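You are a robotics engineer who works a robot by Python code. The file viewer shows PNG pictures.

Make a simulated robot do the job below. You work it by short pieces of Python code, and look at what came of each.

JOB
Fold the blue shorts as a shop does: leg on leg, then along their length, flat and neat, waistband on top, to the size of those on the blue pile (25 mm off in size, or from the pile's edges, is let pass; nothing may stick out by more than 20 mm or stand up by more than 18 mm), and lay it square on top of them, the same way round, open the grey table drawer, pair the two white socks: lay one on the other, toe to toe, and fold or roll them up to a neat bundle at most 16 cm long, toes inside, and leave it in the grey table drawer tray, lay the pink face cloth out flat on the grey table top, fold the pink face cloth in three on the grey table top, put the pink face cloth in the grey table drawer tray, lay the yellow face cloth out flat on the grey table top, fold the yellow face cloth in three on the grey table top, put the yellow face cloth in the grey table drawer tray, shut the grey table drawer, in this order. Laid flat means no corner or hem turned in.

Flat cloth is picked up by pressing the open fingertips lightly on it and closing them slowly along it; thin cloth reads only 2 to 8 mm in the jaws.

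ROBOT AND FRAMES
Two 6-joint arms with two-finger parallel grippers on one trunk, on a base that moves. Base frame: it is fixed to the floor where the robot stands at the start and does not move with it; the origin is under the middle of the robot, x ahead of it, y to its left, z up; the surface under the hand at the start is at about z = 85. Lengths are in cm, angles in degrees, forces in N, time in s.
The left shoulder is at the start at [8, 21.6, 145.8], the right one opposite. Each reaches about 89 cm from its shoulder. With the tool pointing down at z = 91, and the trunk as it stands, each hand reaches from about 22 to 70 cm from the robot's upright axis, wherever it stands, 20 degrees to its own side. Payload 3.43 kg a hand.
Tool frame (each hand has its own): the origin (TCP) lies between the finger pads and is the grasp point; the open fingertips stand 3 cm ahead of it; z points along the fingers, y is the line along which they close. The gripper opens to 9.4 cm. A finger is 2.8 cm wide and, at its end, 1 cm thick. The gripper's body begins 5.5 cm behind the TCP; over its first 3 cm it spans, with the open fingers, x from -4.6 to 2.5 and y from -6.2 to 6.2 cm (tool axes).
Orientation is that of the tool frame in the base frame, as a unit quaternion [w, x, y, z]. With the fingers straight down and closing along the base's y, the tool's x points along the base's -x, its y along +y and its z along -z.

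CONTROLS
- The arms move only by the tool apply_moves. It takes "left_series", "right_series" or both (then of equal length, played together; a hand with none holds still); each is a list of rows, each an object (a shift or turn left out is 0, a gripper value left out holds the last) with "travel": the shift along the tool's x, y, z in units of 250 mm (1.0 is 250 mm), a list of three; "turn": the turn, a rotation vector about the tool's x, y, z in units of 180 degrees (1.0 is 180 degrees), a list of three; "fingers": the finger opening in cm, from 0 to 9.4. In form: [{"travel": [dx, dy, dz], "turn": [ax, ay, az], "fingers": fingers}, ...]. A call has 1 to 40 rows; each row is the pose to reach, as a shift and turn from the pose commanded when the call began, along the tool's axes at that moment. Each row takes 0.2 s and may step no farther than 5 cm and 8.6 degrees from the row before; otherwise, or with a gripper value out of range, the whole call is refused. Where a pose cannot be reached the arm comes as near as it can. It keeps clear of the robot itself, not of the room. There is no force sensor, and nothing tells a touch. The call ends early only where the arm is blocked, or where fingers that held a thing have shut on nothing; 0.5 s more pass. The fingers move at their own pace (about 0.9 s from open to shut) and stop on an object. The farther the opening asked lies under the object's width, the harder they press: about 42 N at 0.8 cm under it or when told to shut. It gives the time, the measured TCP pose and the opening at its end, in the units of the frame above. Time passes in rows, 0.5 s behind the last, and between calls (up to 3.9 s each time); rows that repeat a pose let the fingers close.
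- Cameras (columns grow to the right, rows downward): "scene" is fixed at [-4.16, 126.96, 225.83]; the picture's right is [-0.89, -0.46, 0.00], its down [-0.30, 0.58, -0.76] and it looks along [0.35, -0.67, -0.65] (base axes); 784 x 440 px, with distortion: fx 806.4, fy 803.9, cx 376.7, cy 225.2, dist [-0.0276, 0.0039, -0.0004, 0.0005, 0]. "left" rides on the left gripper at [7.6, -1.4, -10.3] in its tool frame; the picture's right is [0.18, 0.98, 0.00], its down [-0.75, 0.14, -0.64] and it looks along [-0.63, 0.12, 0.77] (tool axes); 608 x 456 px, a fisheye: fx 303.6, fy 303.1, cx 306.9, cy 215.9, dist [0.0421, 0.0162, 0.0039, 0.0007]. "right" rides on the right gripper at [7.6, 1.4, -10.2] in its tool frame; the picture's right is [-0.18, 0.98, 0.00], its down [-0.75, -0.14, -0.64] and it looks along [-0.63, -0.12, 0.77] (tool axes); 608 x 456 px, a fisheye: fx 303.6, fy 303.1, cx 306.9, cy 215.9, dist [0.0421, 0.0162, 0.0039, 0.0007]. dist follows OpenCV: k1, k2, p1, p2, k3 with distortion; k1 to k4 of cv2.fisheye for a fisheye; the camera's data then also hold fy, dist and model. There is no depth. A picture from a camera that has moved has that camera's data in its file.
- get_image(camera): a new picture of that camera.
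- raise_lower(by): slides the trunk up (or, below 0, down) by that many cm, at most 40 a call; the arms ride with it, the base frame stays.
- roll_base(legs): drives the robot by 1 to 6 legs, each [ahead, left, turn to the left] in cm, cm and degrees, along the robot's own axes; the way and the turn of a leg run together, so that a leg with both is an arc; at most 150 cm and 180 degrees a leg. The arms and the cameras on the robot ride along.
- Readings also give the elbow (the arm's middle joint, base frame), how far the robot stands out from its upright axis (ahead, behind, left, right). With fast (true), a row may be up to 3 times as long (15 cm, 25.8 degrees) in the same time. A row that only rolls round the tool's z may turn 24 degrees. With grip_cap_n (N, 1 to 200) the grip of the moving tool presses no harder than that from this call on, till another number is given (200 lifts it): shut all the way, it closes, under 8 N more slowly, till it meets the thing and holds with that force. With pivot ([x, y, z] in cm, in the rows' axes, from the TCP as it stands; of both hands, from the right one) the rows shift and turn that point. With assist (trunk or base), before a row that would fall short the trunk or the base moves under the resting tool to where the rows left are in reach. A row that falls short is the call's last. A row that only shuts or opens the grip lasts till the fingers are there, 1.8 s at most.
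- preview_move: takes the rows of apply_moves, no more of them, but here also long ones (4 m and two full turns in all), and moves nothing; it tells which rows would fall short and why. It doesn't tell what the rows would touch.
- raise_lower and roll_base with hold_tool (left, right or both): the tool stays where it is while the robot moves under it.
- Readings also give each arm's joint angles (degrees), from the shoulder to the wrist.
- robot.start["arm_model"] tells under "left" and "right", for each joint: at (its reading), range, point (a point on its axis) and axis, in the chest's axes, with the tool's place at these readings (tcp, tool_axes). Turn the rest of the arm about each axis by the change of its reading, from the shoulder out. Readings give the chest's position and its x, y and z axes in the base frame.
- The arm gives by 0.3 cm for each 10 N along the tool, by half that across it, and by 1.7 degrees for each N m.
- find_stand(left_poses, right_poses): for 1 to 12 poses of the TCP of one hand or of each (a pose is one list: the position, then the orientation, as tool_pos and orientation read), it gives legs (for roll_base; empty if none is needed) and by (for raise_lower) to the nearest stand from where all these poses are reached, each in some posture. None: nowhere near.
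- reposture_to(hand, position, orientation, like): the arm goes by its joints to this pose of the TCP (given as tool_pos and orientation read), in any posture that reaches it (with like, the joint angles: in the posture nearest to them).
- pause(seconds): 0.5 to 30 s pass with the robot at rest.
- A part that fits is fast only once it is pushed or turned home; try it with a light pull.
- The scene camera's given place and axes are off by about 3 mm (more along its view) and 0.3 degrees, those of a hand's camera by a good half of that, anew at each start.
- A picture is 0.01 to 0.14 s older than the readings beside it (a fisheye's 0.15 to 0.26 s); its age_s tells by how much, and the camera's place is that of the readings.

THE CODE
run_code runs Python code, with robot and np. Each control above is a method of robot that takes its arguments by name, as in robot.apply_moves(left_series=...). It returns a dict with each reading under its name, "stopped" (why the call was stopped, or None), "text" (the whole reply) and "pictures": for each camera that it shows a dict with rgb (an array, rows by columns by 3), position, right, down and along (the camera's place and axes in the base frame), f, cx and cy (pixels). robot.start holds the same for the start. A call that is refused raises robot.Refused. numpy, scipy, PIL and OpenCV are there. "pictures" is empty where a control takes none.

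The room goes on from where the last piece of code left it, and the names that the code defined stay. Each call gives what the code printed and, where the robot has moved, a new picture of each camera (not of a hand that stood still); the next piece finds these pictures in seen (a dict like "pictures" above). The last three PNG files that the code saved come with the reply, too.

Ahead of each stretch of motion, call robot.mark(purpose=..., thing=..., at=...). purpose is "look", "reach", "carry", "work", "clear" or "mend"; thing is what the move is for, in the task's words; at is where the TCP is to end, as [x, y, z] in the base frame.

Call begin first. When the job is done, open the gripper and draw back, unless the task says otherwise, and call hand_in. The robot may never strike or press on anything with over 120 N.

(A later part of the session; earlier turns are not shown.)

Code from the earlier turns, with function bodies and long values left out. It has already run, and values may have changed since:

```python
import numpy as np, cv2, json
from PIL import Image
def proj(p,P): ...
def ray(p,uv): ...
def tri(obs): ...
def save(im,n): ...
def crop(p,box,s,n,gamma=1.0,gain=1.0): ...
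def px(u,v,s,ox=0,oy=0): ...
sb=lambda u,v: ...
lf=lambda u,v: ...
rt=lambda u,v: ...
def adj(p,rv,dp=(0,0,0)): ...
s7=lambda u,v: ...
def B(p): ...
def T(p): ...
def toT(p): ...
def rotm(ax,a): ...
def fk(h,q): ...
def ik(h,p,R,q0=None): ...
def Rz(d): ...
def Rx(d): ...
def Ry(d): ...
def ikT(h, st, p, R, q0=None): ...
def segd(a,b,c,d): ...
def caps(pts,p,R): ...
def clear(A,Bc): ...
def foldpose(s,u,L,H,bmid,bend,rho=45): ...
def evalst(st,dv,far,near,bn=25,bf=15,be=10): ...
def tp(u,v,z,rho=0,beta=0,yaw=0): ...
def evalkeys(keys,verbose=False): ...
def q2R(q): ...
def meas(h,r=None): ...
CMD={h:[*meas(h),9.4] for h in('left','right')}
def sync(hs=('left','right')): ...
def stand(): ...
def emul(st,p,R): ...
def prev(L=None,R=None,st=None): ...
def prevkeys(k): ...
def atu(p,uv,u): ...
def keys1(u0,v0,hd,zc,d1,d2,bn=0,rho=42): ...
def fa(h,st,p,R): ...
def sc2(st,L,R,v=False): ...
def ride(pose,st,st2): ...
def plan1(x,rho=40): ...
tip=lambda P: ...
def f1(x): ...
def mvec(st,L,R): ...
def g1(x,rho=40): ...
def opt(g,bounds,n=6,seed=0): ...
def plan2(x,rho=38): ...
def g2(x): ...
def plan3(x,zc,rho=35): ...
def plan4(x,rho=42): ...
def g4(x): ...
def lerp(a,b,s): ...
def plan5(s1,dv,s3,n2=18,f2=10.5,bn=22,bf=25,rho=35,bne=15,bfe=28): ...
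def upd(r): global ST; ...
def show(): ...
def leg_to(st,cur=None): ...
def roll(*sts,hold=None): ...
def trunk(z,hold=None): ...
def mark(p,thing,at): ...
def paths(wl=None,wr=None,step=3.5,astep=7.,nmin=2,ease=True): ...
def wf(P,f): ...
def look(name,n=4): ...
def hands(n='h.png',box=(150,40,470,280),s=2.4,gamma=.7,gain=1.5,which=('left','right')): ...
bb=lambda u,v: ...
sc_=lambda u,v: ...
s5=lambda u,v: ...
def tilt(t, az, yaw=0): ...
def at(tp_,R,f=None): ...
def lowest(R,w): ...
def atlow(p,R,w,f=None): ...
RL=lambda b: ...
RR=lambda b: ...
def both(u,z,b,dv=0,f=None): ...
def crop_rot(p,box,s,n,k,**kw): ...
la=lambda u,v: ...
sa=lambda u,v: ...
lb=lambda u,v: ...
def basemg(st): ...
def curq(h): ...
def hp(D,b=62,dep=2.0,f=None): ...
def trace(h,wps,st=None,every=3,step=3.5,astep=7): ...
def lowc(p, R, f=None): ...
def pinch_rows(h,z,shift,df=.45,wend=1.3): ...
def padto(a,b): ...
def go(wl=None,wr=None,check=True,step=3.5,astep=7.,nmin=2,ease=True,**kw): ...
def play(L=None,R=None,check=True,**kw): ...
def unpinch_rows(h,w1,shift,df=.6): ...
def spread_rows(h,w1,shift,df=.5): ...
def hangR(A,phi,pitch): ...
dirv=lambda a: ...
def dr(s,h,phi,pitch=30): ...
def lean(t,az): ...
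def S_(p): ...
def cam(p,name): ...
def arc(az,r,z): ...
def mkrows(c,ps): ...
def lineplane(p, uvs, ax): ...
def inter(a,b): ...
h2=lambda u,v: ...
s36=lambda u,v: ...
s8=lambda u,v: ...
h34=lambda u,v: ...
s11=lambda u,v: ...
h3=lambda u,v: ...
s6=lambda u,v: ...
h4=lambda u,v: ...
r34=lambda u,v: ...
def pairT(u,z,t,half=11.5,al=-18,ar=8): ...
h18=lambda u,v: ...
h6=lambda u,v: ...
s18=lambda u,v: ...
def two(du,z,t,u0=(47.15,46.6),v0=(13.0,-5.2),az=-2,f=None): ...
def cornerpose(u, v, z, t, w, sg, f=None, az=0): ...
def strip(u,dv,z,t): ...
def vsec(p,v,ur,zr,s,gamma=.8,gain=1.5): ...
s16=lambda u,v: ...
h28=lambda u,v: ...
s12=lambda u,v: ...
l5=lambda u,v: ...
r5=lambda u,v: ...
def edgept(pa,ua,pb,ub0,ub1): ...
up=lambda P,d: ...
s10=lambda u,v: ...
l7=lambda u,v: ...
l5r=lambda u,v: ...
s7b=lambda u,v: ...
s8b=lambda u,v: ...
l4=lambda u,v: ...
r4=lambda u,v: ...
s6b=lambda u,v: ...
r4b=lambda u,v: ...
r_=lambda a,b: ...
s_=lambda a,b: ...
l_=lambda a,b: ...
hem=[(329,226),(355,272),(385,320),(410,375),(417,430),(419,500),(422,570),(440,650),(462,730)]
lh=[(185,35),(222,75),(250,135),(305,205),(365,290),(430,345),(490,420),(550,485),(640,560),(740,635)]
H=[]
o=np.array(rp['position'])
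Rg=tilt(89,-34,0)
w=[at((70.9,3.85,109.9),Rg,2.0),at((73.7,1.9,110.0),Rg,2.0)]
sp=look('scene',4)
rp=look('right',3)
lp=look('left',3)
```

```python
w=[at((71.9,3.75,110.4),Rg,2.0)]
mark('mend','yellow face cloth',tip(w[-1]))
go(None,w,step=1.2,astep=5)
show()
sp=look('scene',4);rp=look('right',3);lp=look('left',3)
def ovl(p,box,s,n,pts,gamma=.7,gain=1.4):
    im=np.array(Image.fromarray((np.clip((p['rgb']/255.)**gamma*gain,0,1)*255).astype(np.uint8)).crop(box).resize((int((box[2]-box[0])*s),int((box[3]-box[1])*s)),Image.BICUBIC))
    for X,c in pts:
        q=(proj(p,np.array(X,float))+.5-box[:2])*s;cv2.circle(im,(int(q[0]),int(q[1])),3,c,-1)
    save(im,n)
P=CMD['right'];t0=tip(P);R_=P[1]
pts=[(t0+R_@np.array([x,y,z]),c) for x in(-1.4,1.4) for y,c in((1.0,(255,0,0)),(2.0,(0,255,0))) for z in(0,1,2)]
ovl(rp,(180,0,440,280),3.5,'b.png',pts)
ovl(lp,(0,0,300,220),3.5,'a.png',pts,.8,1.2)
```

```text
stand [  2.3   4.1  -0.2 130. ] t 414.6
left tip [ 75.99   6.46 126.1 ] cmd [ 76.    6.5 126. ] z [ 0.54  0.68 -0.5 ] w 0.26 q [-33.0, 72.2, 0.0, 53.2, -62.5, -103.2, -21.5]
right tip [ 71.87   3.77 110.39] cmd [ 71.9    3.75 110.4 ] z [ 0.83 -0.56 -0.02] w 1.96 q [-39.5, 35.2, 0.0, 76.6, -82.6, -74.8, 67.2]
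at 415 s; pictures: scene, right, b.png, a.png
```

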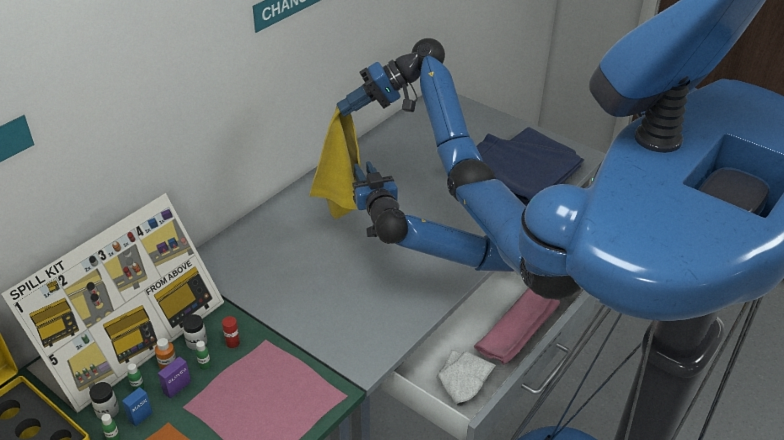

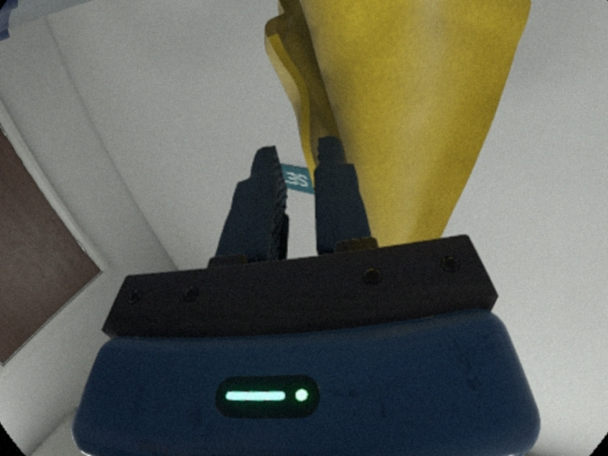

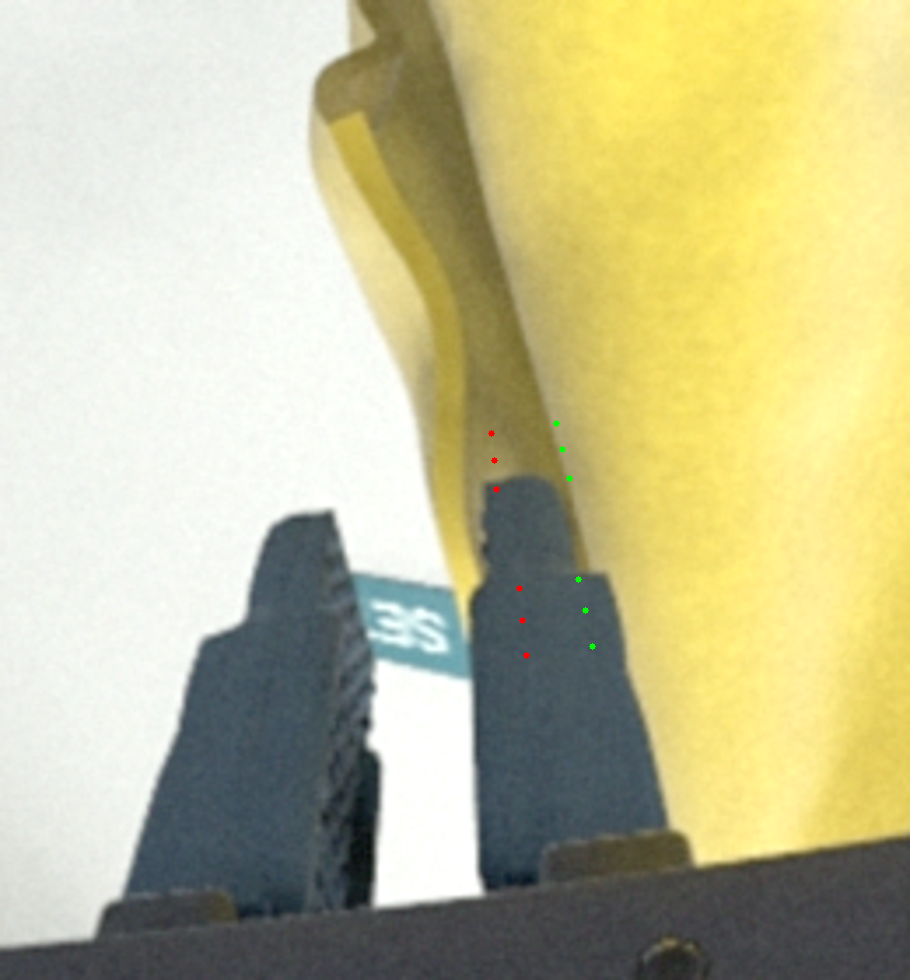

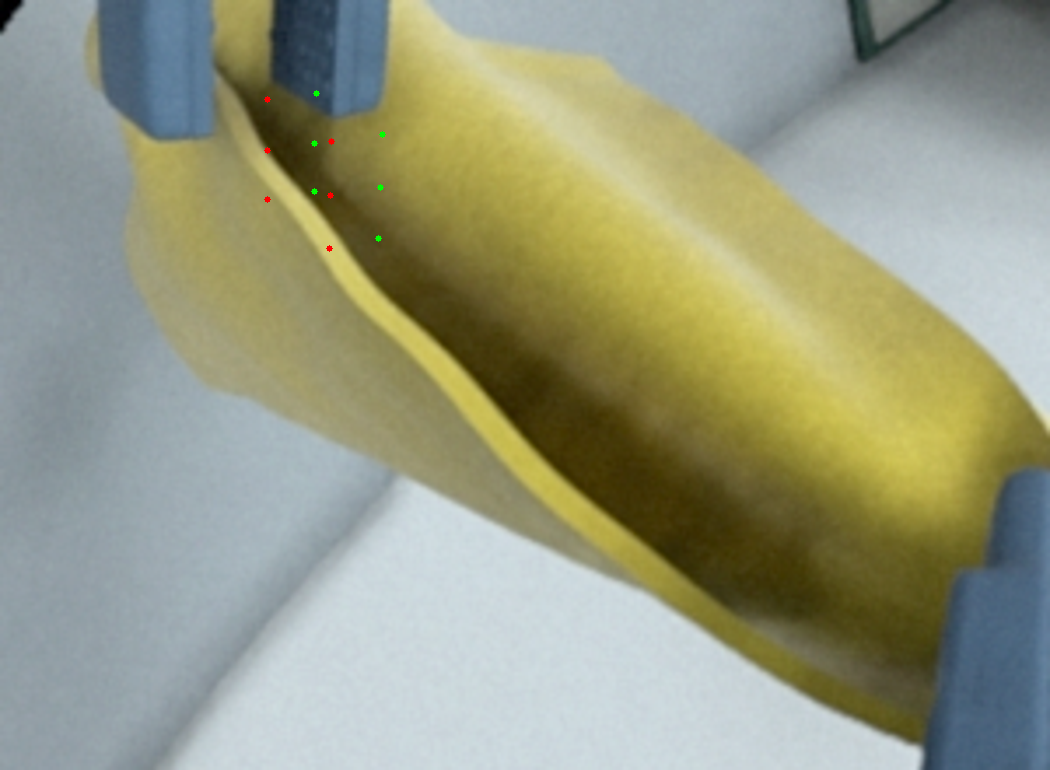

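```python
d=Rg[:,2];n_=Rg[:,1];t0=tip(CMD['right'])
w=[at(t0+1.4*d,Rg),at(t0+3.1*d-.35*n_,Rg)]
mark('reach','yellow face cloth',tip(w[-1]))
go(None,w,step=.9,astep=5)
show()
sp=look('scene',4);rp=look('right',3);lp=look('left',3)
crop(rp,(180,0,440,280),3.5,'b.png',.7,1.4)
crop(lp,(0,0,300,220),3.5,'a.png',.8,1.2)
```

```text
stand [  2.3   4.1  -0.2 130. ] t 416.6
left tip [ 76.01   6.45 126.09] cmd [ 76.    6.5 126. ] z [ 0.54  0.68 -0.5 ] w 0.26 q [-33.0, 72.2, 0.0, 53.2, -62.5, -103.2, -21.5]
right tip [ 74.23   1.74 110.32] cmd [ 74.27   1.73 110.35] z [ 0.83 -0.56 -0.02] w 1.96 q [-36.4, 36.3, 0.0, 74.6, -81.6, -71.8, 67.8]
at 417 s; pictures: scene, right, b.png, a.png
```

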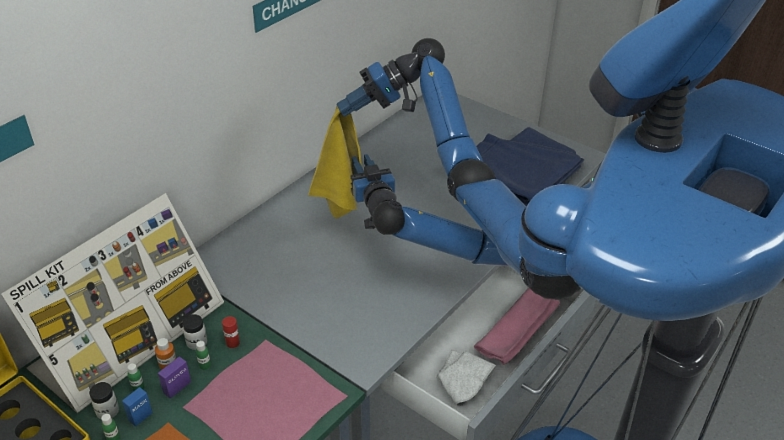

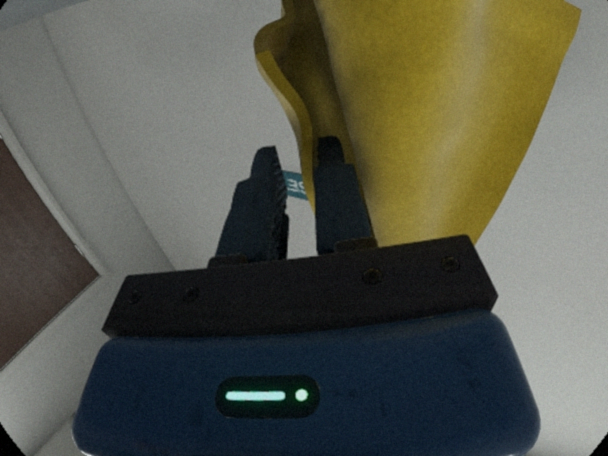

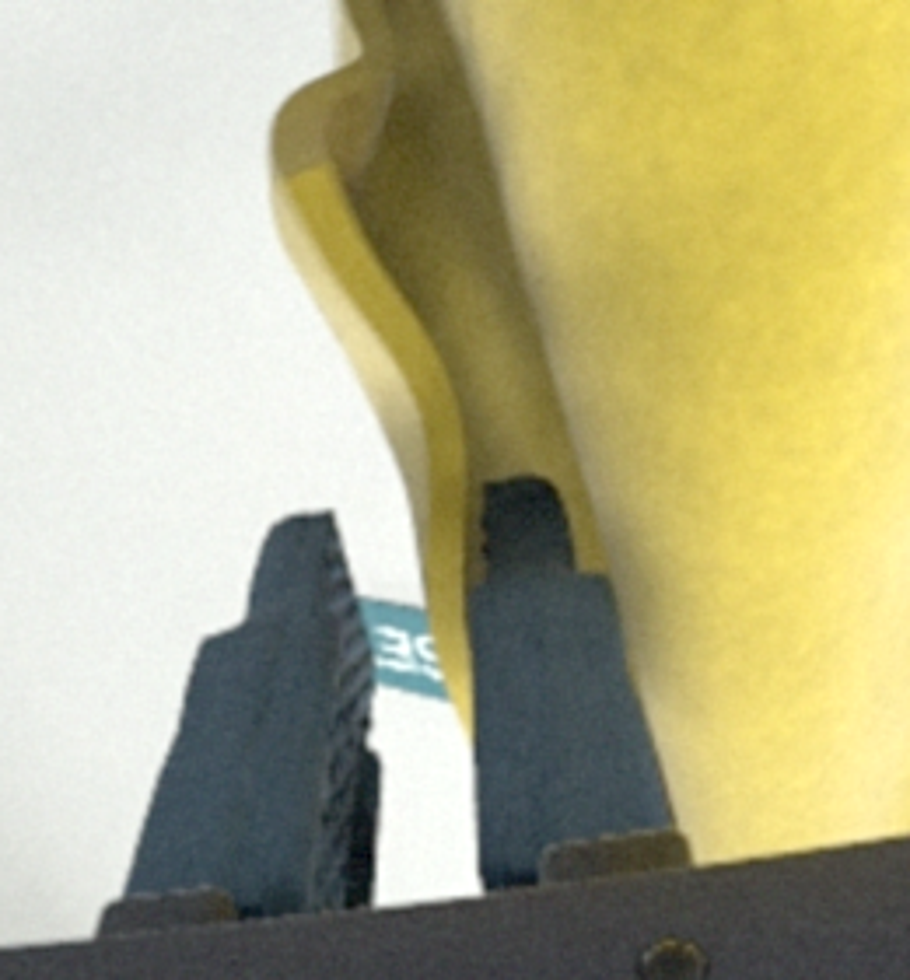

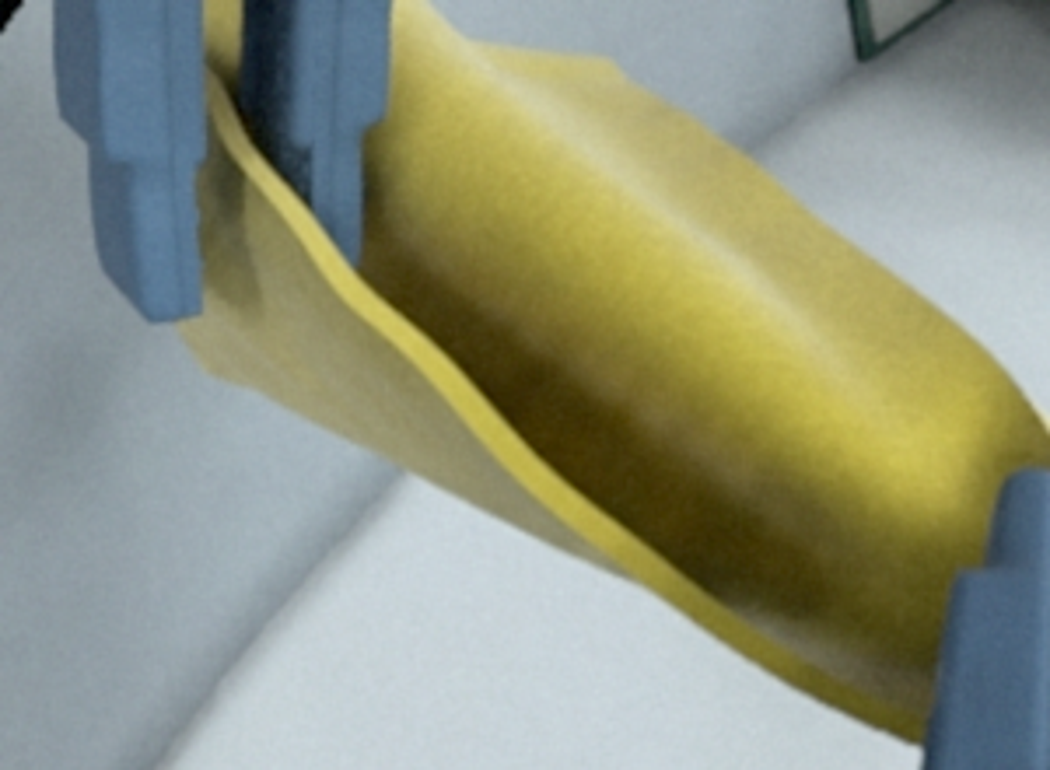

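```python
w=[at((73.7,1.6,107.6),Rg),at((72.8,1.7,104.9),Rg)]
mark('reach','yellow face cloth',tip(w[-1]))
go(None,w,step=1.3,astep=5)
show()
sp=look('scene',4);rp=look('right',3);lp=look('left',3)
crop(rp,(180,0,440,280),3.5,'b.png',.7,1.4)
crop(lp,(0,0,200,150),5,'a.png',.8,1.2)
```

```text
stand [  2.3   4.1  -0.2 130. ] t 418.6
left tip [ 76.     6.44 126.1 ] cmd [ 76.    6.5 126. ] z [ 0.54  0.68 -0.5 ] w 0.26 q [-33.0, 72.2, 0.0, 53.2, -62.5, -103.2, -21.5]
right tip [ 72.79   1.76 104.87] cmd [ 72.8   1.7 104.9] z [ 0.83 -0.56 -0.02] w 1.96 q [-37.3, 32.4, 0.0, 71.3, -84.3, -71.8, 75.3]
at 419 s; pictures: scene, right, b.png, a.png
```

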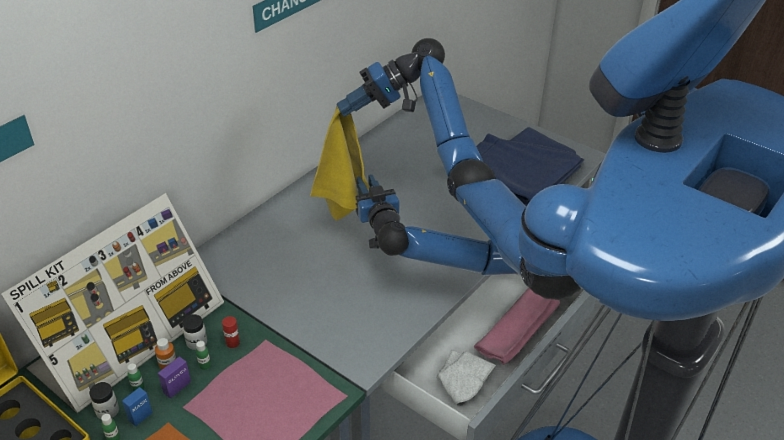

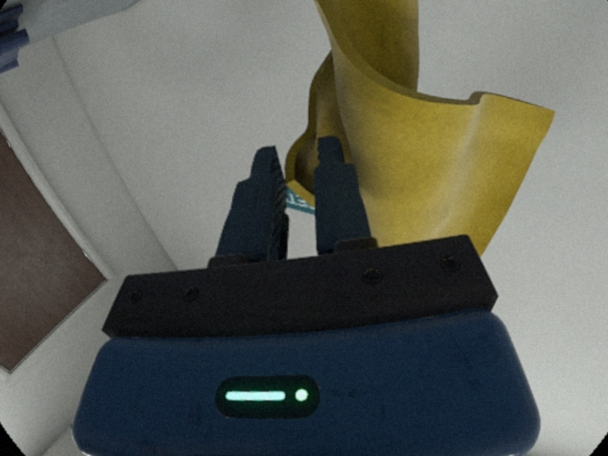

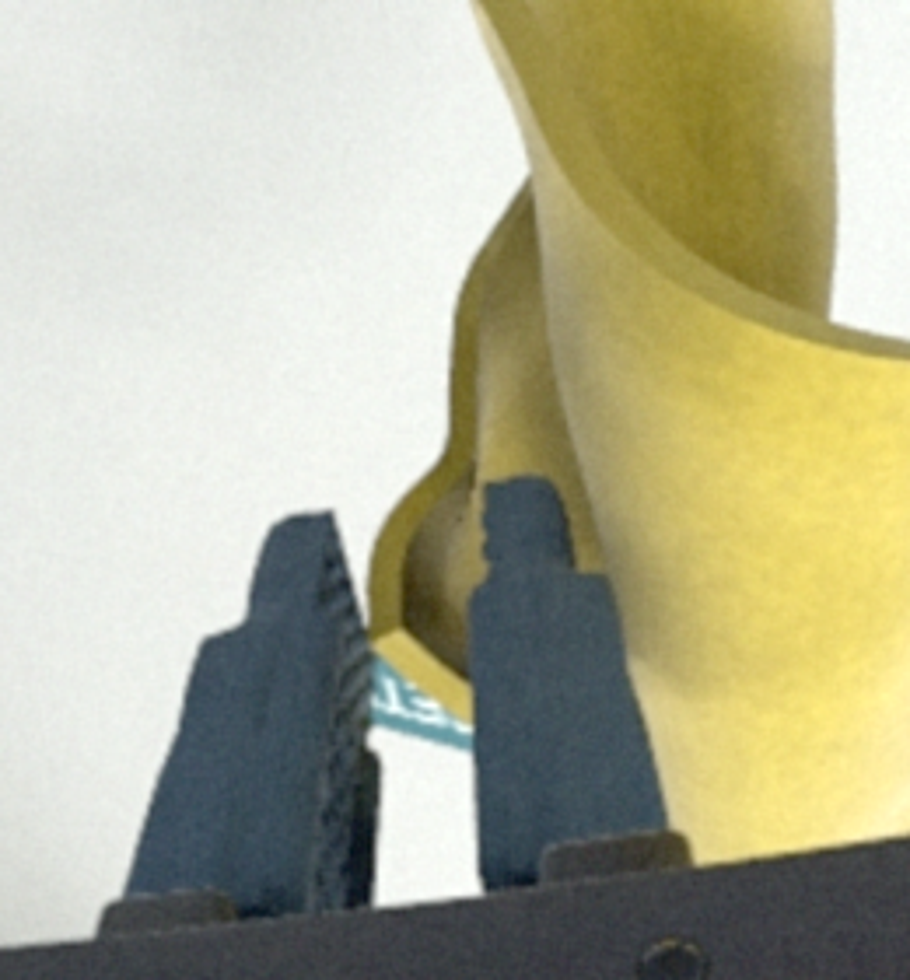

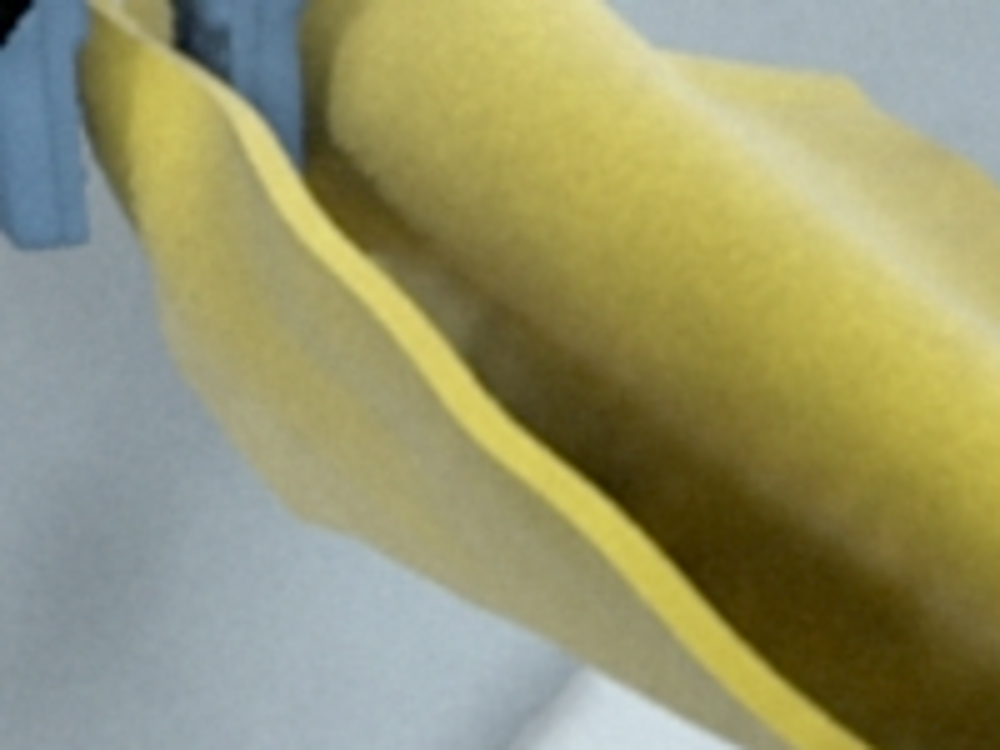

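```python
X,e=tri([(lp,px(88,0,5)),(rp,r_(387,638))]);P=CMD['right'];c=P[1].T@(X-tip(P));print(X,e,c)
if -3.6<c[2]<-1.6 and c[0]>0.3:
    mark('reach','yellow face cloth',tip(P))
    play(None,[(P[0],P[1],0.)],check=False);show()
    rp=look('right',3);crop(rp,(180,0,440,280),3.5,'b.png',.7,1.4)
```

```text
[ 70.12   3.21 103.74] [array([-1.5,  0.1]), array([2.5, 0. ])] [ 1.22 -0.25 -3.04]
stand [  2.3   4.1  -0.2 130. ] t 419.7
left tip [ 76.01   6.45 126.09] cmd [ 76.    6.5 126. ] z [ 0.54  0.68 -0.5 ] w 0.26 q [-33.0, 72.2, 0.0, 53.2, -62.5, -103.2, -21.5]
right tip [ 72.77   1.71 104.92] cmd [ 72.8   1.7 104.9] z [ 0.83 -0.56 -0.02] w 0.62 q [-37.2, 32.3, 0.0, 71.6, -84.1, -71.8, 75.1]
at 420 s; pictures: scene, right, b.png
```

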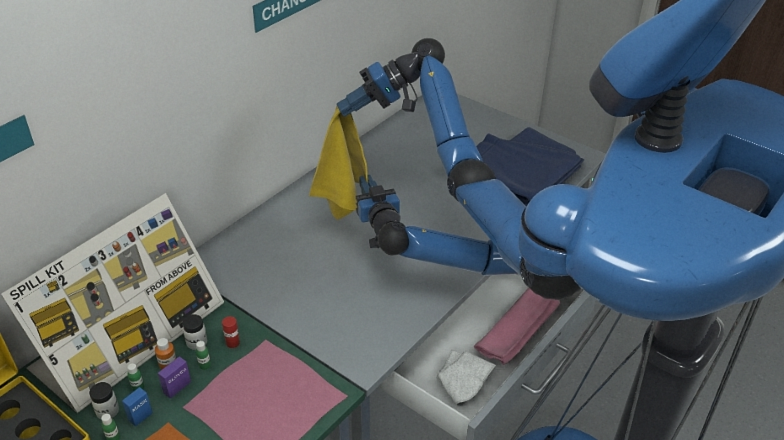

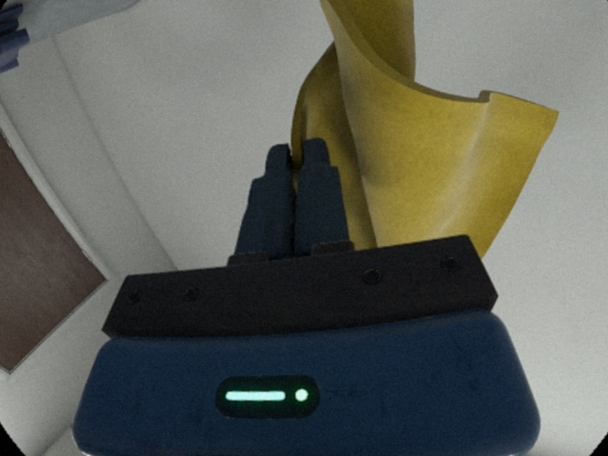

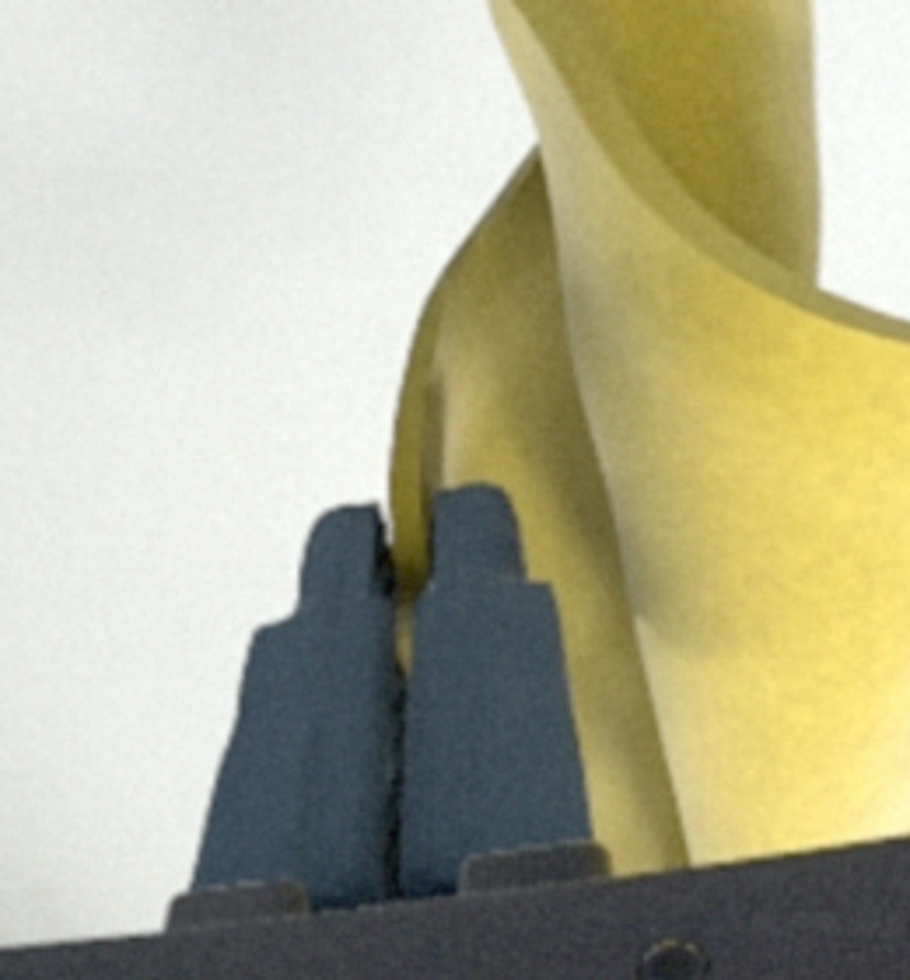

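```python
r=robot.get_image(camera='right');print(r['text'][:600])
rp=look('right',3);lp=look('left',3);crop(rp,(240,110,360,260),6,'b.png',.7,1.6);crop(lp,(0,0,200,150),5,'a.png',.8,1.2)
print(tip(CMD['left'])-tip(CMD['right']),np.linalg.norm(tip(CMD['left'])-tip(CMD['right'])))
print(CMD['left'][1].round(2));print(CMD['right'][1].round(2));print(tilt(60,8,90).round(2));print(tilt(60,-8,-90).round(2))
```

```text
taken
[ 3.2  4.8 21.1] 21.87441427787267
[[-0.83  0.14  0.53]
 [ 0.52  0.51  0.68]
 [-0.18  0.85 -0.5 ]]
[[-0.01  0.56  0.83]
 [ 0.01  0.83 -0.56]
 [-1.    0.   -0.02]]
[[ 0.14 -0.5   0.86]
 [-0.99 -0.07  0.12]
 [-0.   -0.87 -0.5 ]]
[[ 0.14  0.5   0.86]
 [ 0.99 -0.07 -0.12]
 [-0.    0.87 -0.5 ]]
at 421 s; pictures: b.png, a.png
```

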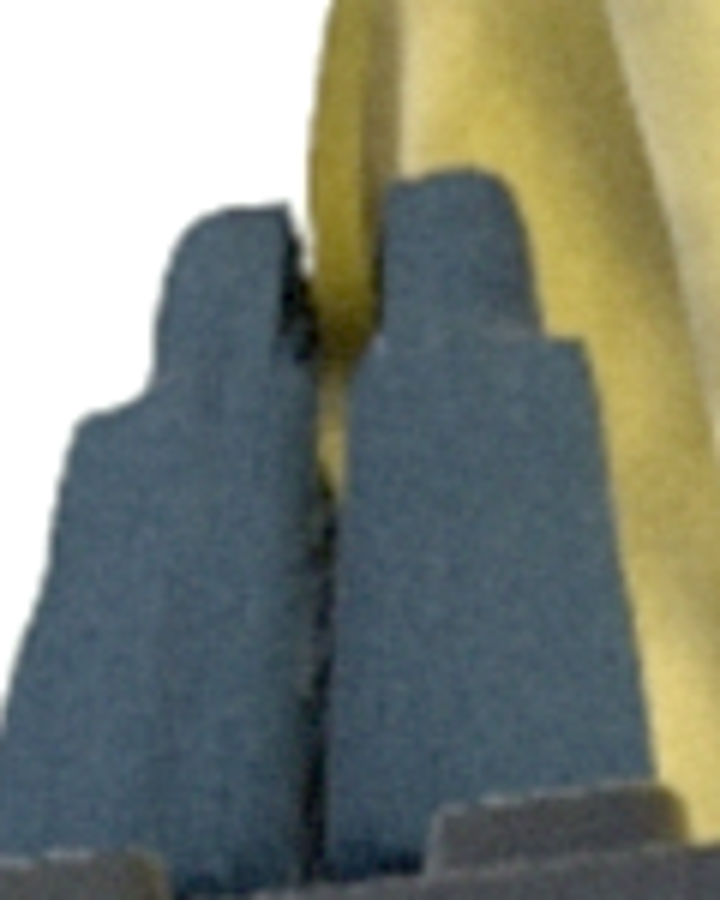

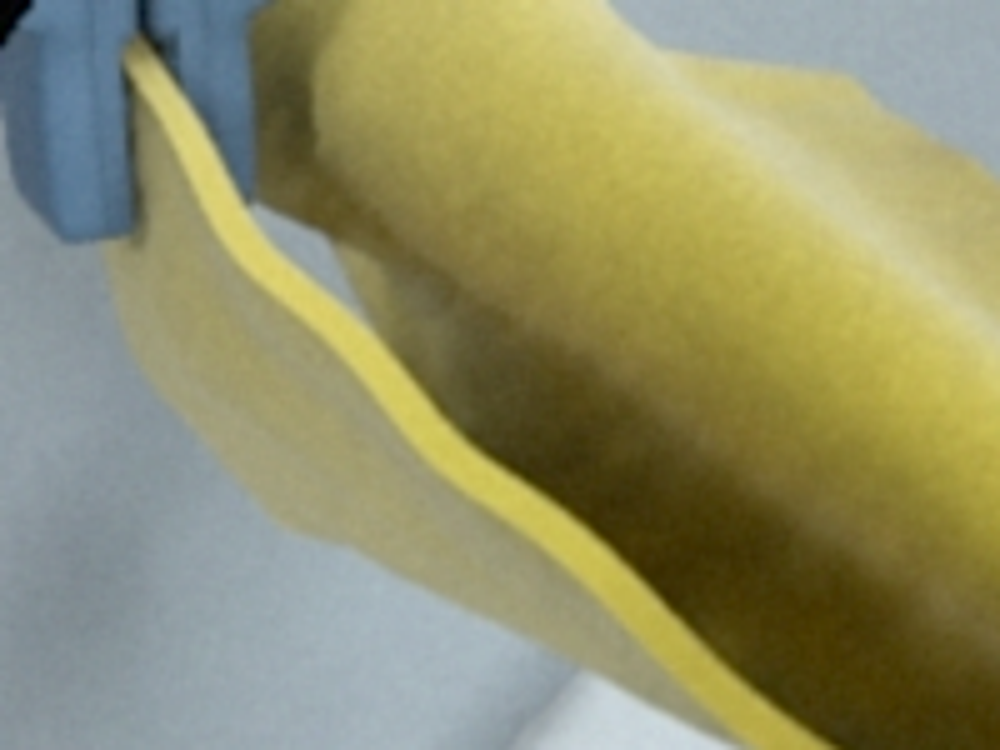

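```python
VC=3.5
def pairY(u,z,t,half=11.3,al=-8,ar=8,vc=None):
    vc=VC if vc is None else vc
    return at((u,vc+half,z),tilt(t,al,-90)),at((u,vc-half,z),tilt(t,ar,90))
wl=[at((75.4,10.0,123.0),tilt(60,34,-80)),at((74.6,13.2,119.0),tilt(60,12,-85)),pairY(74,115,60,11.1)[0]]
wr=[at((73.0,-1.5,106.5),tilt(80,-21,28)),at((73.5,-5.5,110.5),tilt(70,-6,60)),pairY(74,115,60,11.1)[1]]
L,R=paths(wl,wr,step=2.5,astep=7)
for a,b in list(zip(L,R))[::2]+[(L[-1],R[-1])]:
    print(tip(a).round(1),tip(b).round(1),np.linalg.norm(tip(a)-tip(b)).round(1),end=' ');sc2(stand(),a[:2],b[:2],True)
print(prev(L,R))
for x in [(73.3,111,60),(69.8,108.2,60),(64,103,60),(57,95.5,58),(51,89.8,55),(46.6,86.9,52),(43.2,88.4,50)]:
    a,b=pairY(*x);print(x,end=' ');sc2(stand(),a[:2],b[:2],True)
```

```text
[ 75.9   7.  125.7] [ 72.8   1.3 105. ] 21.6 {'reach': 11, 'yawin': 21, 'yawout': 140, 'el': 89, 'wr': 12, 'sh': 136} {'reach': 20, 'yawin': 18, 'yawout': 143, 'el': 71, 'wr': 45, 'sh': 96} base 4.2 clr 6.0
[ 75.8   7.9 124.9] [ 72.9   0.5 105.4] 21.1 {'reach': 15, 'yawin': 22, 'yawout': 139, 'el': 80, 'wr': 14, 'sh': 131} {'reach': 24, 'yawin': 19, 'yawout': 142, 'el': 65, 'wr': 49, 'sh': 94} base 4.2 clr 2.8
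[ 75.6   9.1 123.9] [ 73.   -0.5 105.9] 20.6 {'reach': 21, 'yawin': 23, 'yawout': 138, 'el': 70, 'wr': 16, 'sh': 126} {'reach': 29, 'yawin': 21, 'yawout': 140, 'el': 58, 'wr': 51, 'sh': 91} base 4.2 clr 0.1
[ 75.3  10.3 122.7] [ 73.   -1.9 106.8] 20.2 {'reach': 28, 'yawin': 25, 'yawout': 136, 'el': 60, 'wr': 18, 'sh': 120} {'reach': 35, 'yawin': 24, 'yawout': 137, 'el': 50, 'wr': 53, 'sh': 90} base 4.2 clr -0.5
[ 75.   11.7 121.1] [ 73.2  -3.5 108.3] 20.0 {'reach': 35, 'yawin': 29, 'yawout': 132, 'el': 51, 'wr': 20, 'sh': 115} {'reach': 41, 'yawin': 29, 'yawout': 132, 'el': 43, 'wr': 53, 'sh': 89} base 4.2 clr -0.5
[ 74.7  12.9 119.5] [ 73.4  -5.1 110. ] 20.4 {'reach': 41, 'yawin': 32, 'yawout': 129, 'el': 44, 'wr': 22, 'sh': 110} {'reach': 45, 'yawin': 33, 'yawout': 128, 'el': 38, 'wr': 48, 'sh': 90} base 4.2 clr 2.9
[ 74.4  13.7 118. ] [ 73.6  -6.1 111.6] 20.8 {'reach': 44, 'yawin': 36, 'yawout': 125, 'el': 39, 'wr': 25, 'sh': 106} {'reach': 48, 'yawin': 38, 'yawout': 123, 'el': 35, 'wr': 43, 'sh': 92} base 4.2 clr 7.1
[ 74.3  14.2 116.8] [ 73.8  -6.8 113. ] 21.3 {'reach': 47, 'yawin': 39, 'yawout': 122, 'el': 37, 'wr': 26, 'sh': 104} {'reach': 49, 'yawin': 41, 'yawout': 120, 'el': 34, 'wr': 38, 'sh': 95} base 4.2 clr 9.8
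[ 74.1  14.4 115.8] [ 73.9  -7.3 114.1] 21.8 {'reach': 48, 'yawin': 41, 'yawout': 120, 'el': 36, 'wr': 28, 'sh': 102} {'reach': 49, 'yawin': 43, 'yawout': 118, 'el': 34, 'wr': 33, 'sh': 98} base 4.2 clr 11.4
[ 74.   14.6 115. ] [ 74.   -7.6 115. ] 22.2 {'reach': 48, 'yawin': 43, 'yawout': 118, 'el': 35, 'wr': 28, 'sh': 101} {'reach': 48, 'yawin': 45, 'yawout': 116, 'el': 35, 'wr': 28, 'sh': 101} base 4.2 clr 12.9
[ 74.   14.6 115. ] [ 74.   -7.6 115. ] 22.2 {'reach': 48, 'yawin': 43, 'yawout': 118, 'el': 35, 'wr': 28, 'sh': 101} {'reach': 48, 'yawin': 45, 'yawout': 116, 'el': 35, 'wr': 28, 'sh': 101} base 4.2 clr 12.9
left hand would fall short: row 8 (row 8: the arm would meet the other arm; short by 0.7 cm and 3.0 degrees; another posture of the arm reaches the last pose; with assist the robot looks for a place from which the rows are in reach)
right hand would fall short: row 8 (row 8: the arm would meet the other arm; short by 0.7 cm and 4.0 degrees; the last pose is in reach with the trunk moved by 5.0 cm; with assist the robot looks for a place from which the rows are in reach)
(73.3, 111, 60) {'reach': 48, 'yawin': 44, 'yawout': 117, 'el': 35, 'wr': 33, 'sh': 95} {'reach': 49, 'yawin': 45, 'yawout': 116, 'el': 35, 'wr': 33, 'sh': 95} base 4.2 clr 13.3
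(69.8, 108.2, 60) {'reach': 54, 'yawin': 43, 'yawout': 118, 'el': 29, 'wr': 34, 'sh': 88} {'reach': 54, 'yawin': 44, 'yawout': 117, 'el': 28, 'wr': 34, 'sh': 88} base 4.2 clr 13.3
(64, 103, 60) {'reach': 61, 'yawin': 41, 'yawout': 120, 'el': 21, 'wr': 40, 'sh': 75} {'reach': 62, 'yawin': 42, 'yawout': 119, 'el': 21, 'wr': 40, 'sh': 75} base 4.2 clr 13.3
(57, 95.5, 58) {'reach': 65, 'yawin': 37, 'yawout': 124, 'el': 17, 'wr': 49, 'sh': 59} {'reach': 66, 'yawin': 40, 'yawout': 121, 'el': 17, 'wr': 49, 'sh': 59} base 4.2 clr 13.2
(51, 89.8, 55) {'reach': 66, 'yawin': 33, 'yawout': 128, 'el': 16, 'wr': 56, 'sh': 48} {'reach': 67, 'yawin': 36, 'yawout': 125, 'el': 16, 'wr': 56, 'sh': 48} base 4.2 clr 13.1
(46.6, 86.9, 52) {'reach': 67, 'yawin': 29, 'yawout': 132, 'el': 15, 'wr': 57, 'sh': 41} {'reach': 68, 'yawin': 32, 'yawout': 129, 'el': 15, 'wr': 59, 'sh': 41} base 4.2 clr 13.0
(43.2, 88.4, 50) {'reach': 74, 'yawin': 25, 'yawout': 136, 'el': 9, 'wr': 52, 'sh': 38} {'reach': 74, 'yawin': 29, 'yawout': 132, 'el': 9, 'wr': 54, 'sh': 37} base 4.2 clr 12.9
at 421 s; pictures: scene
```

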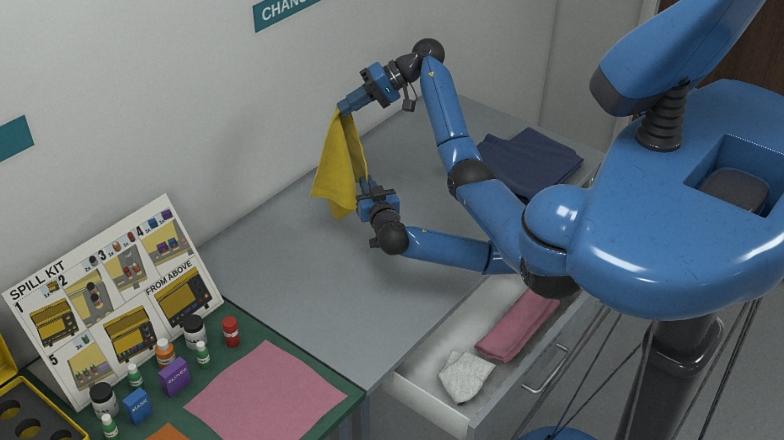

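```python
wl=[at((75.4,9.8,123.6),tilt(61,36,-80)),at((74.6,13.0,119.8),tilt(61,13,-85)),pairY(74,115,60,11.1)[0]]
wr=[at((73.0,-1.8,105.8),tilt(89,-14,22)),at((73.5,-5.6,109.6),tilt(80,2,56)),pairY(74,115,60,11.1)[1]]
L,R=paths(wl,wr,step=2.5,astep=7)
m=[]
for a,b in zip(L,R):
    _,pa=fa('left',stand(),*a[:2]);_,pb=fa('right',stand(),*b[:2])
    m.append((round(clear(caps(pa,*a[:2]),caps(pb,*b[:2])),1),round(np.linalg.norm(tip(a)-tip(b)),1)))
print(np.array(m).T);t=prev(L,R);print(t)
if 'short' not in t and min(x[0] for x in m)>3:
    mark('work','yellow face cloth',tip(L[-1]));play(L,R);show()
    sp=look('scene',4);crop(sp,(280,90,480,260),5,'a.png',.8,1.2)
```

```text
[[ 6.4  5.2  4.1  3.1  2.4  2.4  2.9  3.3  4.4  6.   7.9  9.5 10.1 10.5 11.  11.5 12.  12.4 12.9]
 [21.8 21.7 21.6 21.5 21.4 21.4 21.4 21.3 21.3 21.3 21.3 21.3 21.3 21.4 21.6 21.7 21.9 22.  22.2]]
every row is in reach
at 421 s; pictures: scene
```

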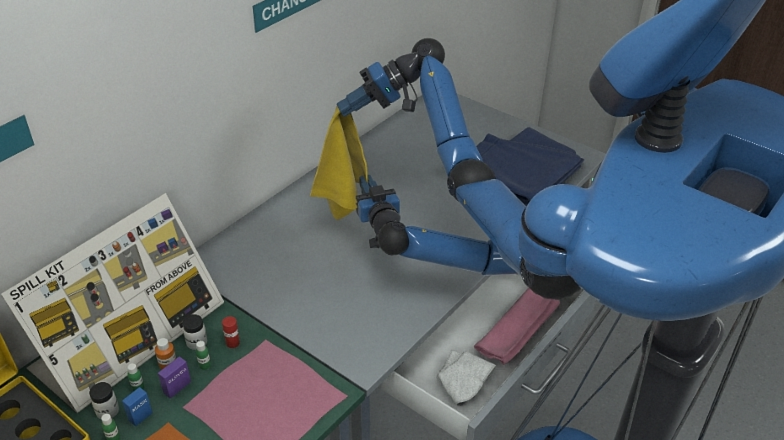

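```python
wl=[at((75.8,8.8,124.4),tilt(61,45,-79)),at((74.8,12.6,120.4),tilt(61,18,-84)),pairY(74,115,60,11.1)[0]]
wr=[at((73.0,-1.8,105.8),tilt(89,-10,22)),at((73.5,-5.6,109.4),tilt(80,4,56)),pairY(74,115,60,11.1)[1]]
L,R=paths(wl,wr,step=2.5,astep=7)
m=[]
for a,b in zip(L,R):
    _,pa=fa('left',stand(),*a[:2]);_,pb=fa('right',stand(),*b[:2])
    m.append((round(clear(caps(pa,*a[:2]),caps(pb,*b[:2])),1),round(np.linalg.norm(tip(a)-tip(b)),1)))
print(np.array(m).T);t=prev(L,R);print(t)
if 'short' not in t and min(x[0] for x in m)>3:
    mark('work','yellow face cloth',tip(L[-1]));play(L,R);show()
    sp=look('scene',4);crop(sp,(280,90,480,260),5,'a.png',.8,1.2)
```

```text
[[ 7.4  6.9  6.3  5.6  4.6  3.7  3.3  3.7  4.1  5.3  7.   8.7  9.9 10.3 10.7 11.3 11.8 12.3 12.9]
 [21.9 21.9 21.8 21.7 21.7 21.6 21.6 21.5 21.4 21.3 21.3 21.3 21.3 21.4 21.5 21.7 21.8 22.  22.2]]
every row is in reach
stand [  2.3   4.1  -0.2 130. ] t 424.8
left tip [ 74.01  14.66 115.13] cmd [ 74.   14.6 115. ] z [ 0.86 -0.12 -0.5 ] w 0.26 q [-10.0, 35.0, 0.0, 111.6, -2.1, -86.5, -88.7]
right tip [ 73.88  -7.54 114.96] cmd [ 74.   -7.6 115. ] z [ 0.86  0.12 -0.5 ] w 0.28 q [-9.9, 34.8, 0.0, 111.5, -1.5, -86.4, -89.2]
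at 425 s; pictures: scene, right, left, a.png
```

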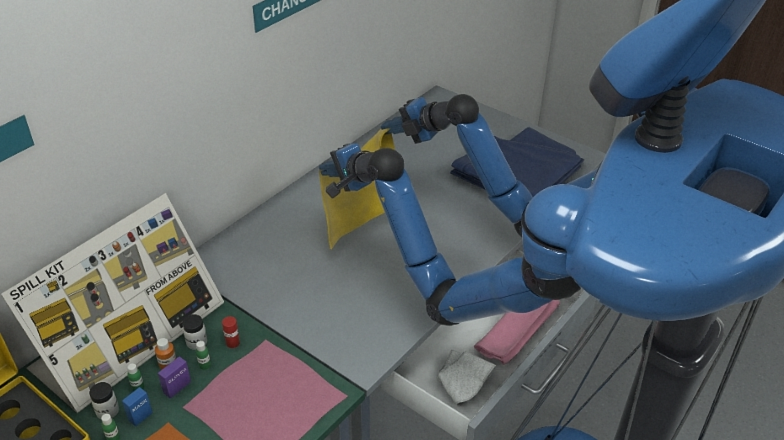

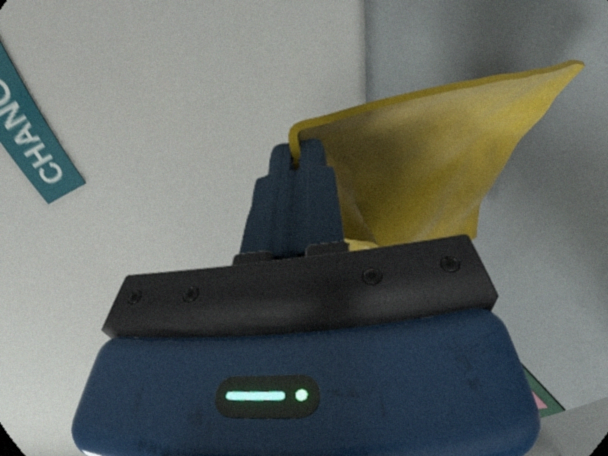

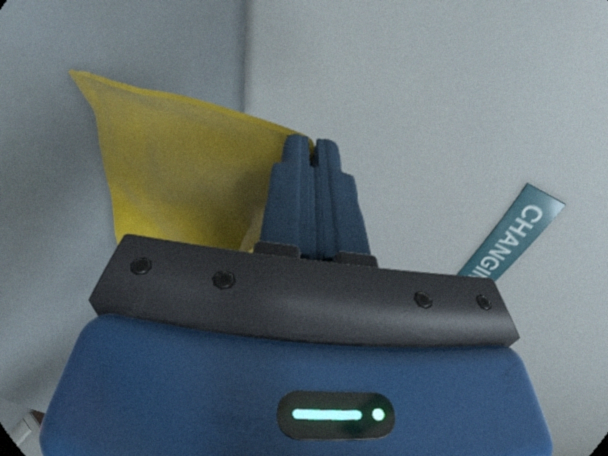

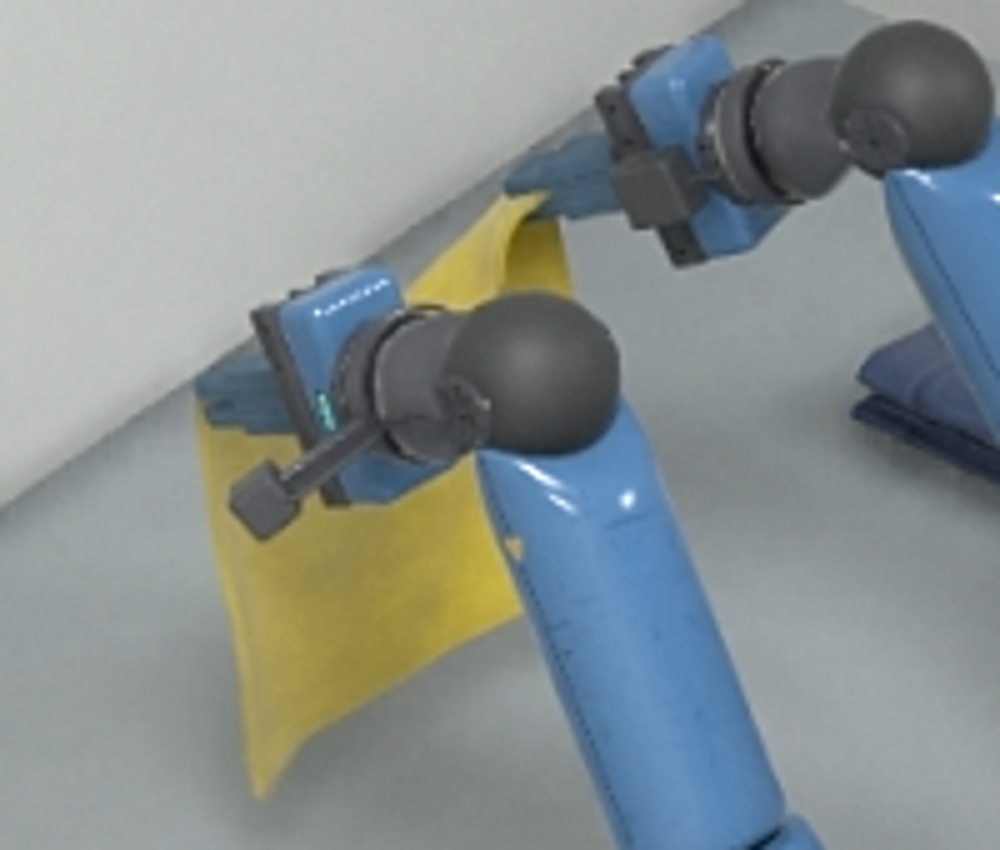

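```python
rp=look('right',3);lp=look('left',3)
G=tri([(sp,px(260,798,5,280,90)),(lp,(70,72))]);print(G)
print(tri([(sp,px(260,798,5,280,90)),(rp,(478,236))]))
print(tri([(lp,(116,240)),(rp,(584,65))]))
crop(rp,(260,40,608,280),3,'b.png',.7,1.4);crop(lp,(40,40,380,280),3,'a.png',.7,1.4)
crop(sp,(340,110,410,175),12,'c.png',.8,1.2)
```

```text
(array([72.73, 15.09, 90.72]), [array([-0.6, -0. ]), array([-0.8,  1.3])])
(array([72.88, 15.04, 90.84]), [array([-0.9, -0.7]), array([2. , 0.4])])
(array([70.64, -9.41, 87.88]), [array([-3.3,  2. ]), array([-5.8, -1.9])])
at 426 s; pictures: b.png, a.png, c.png
```

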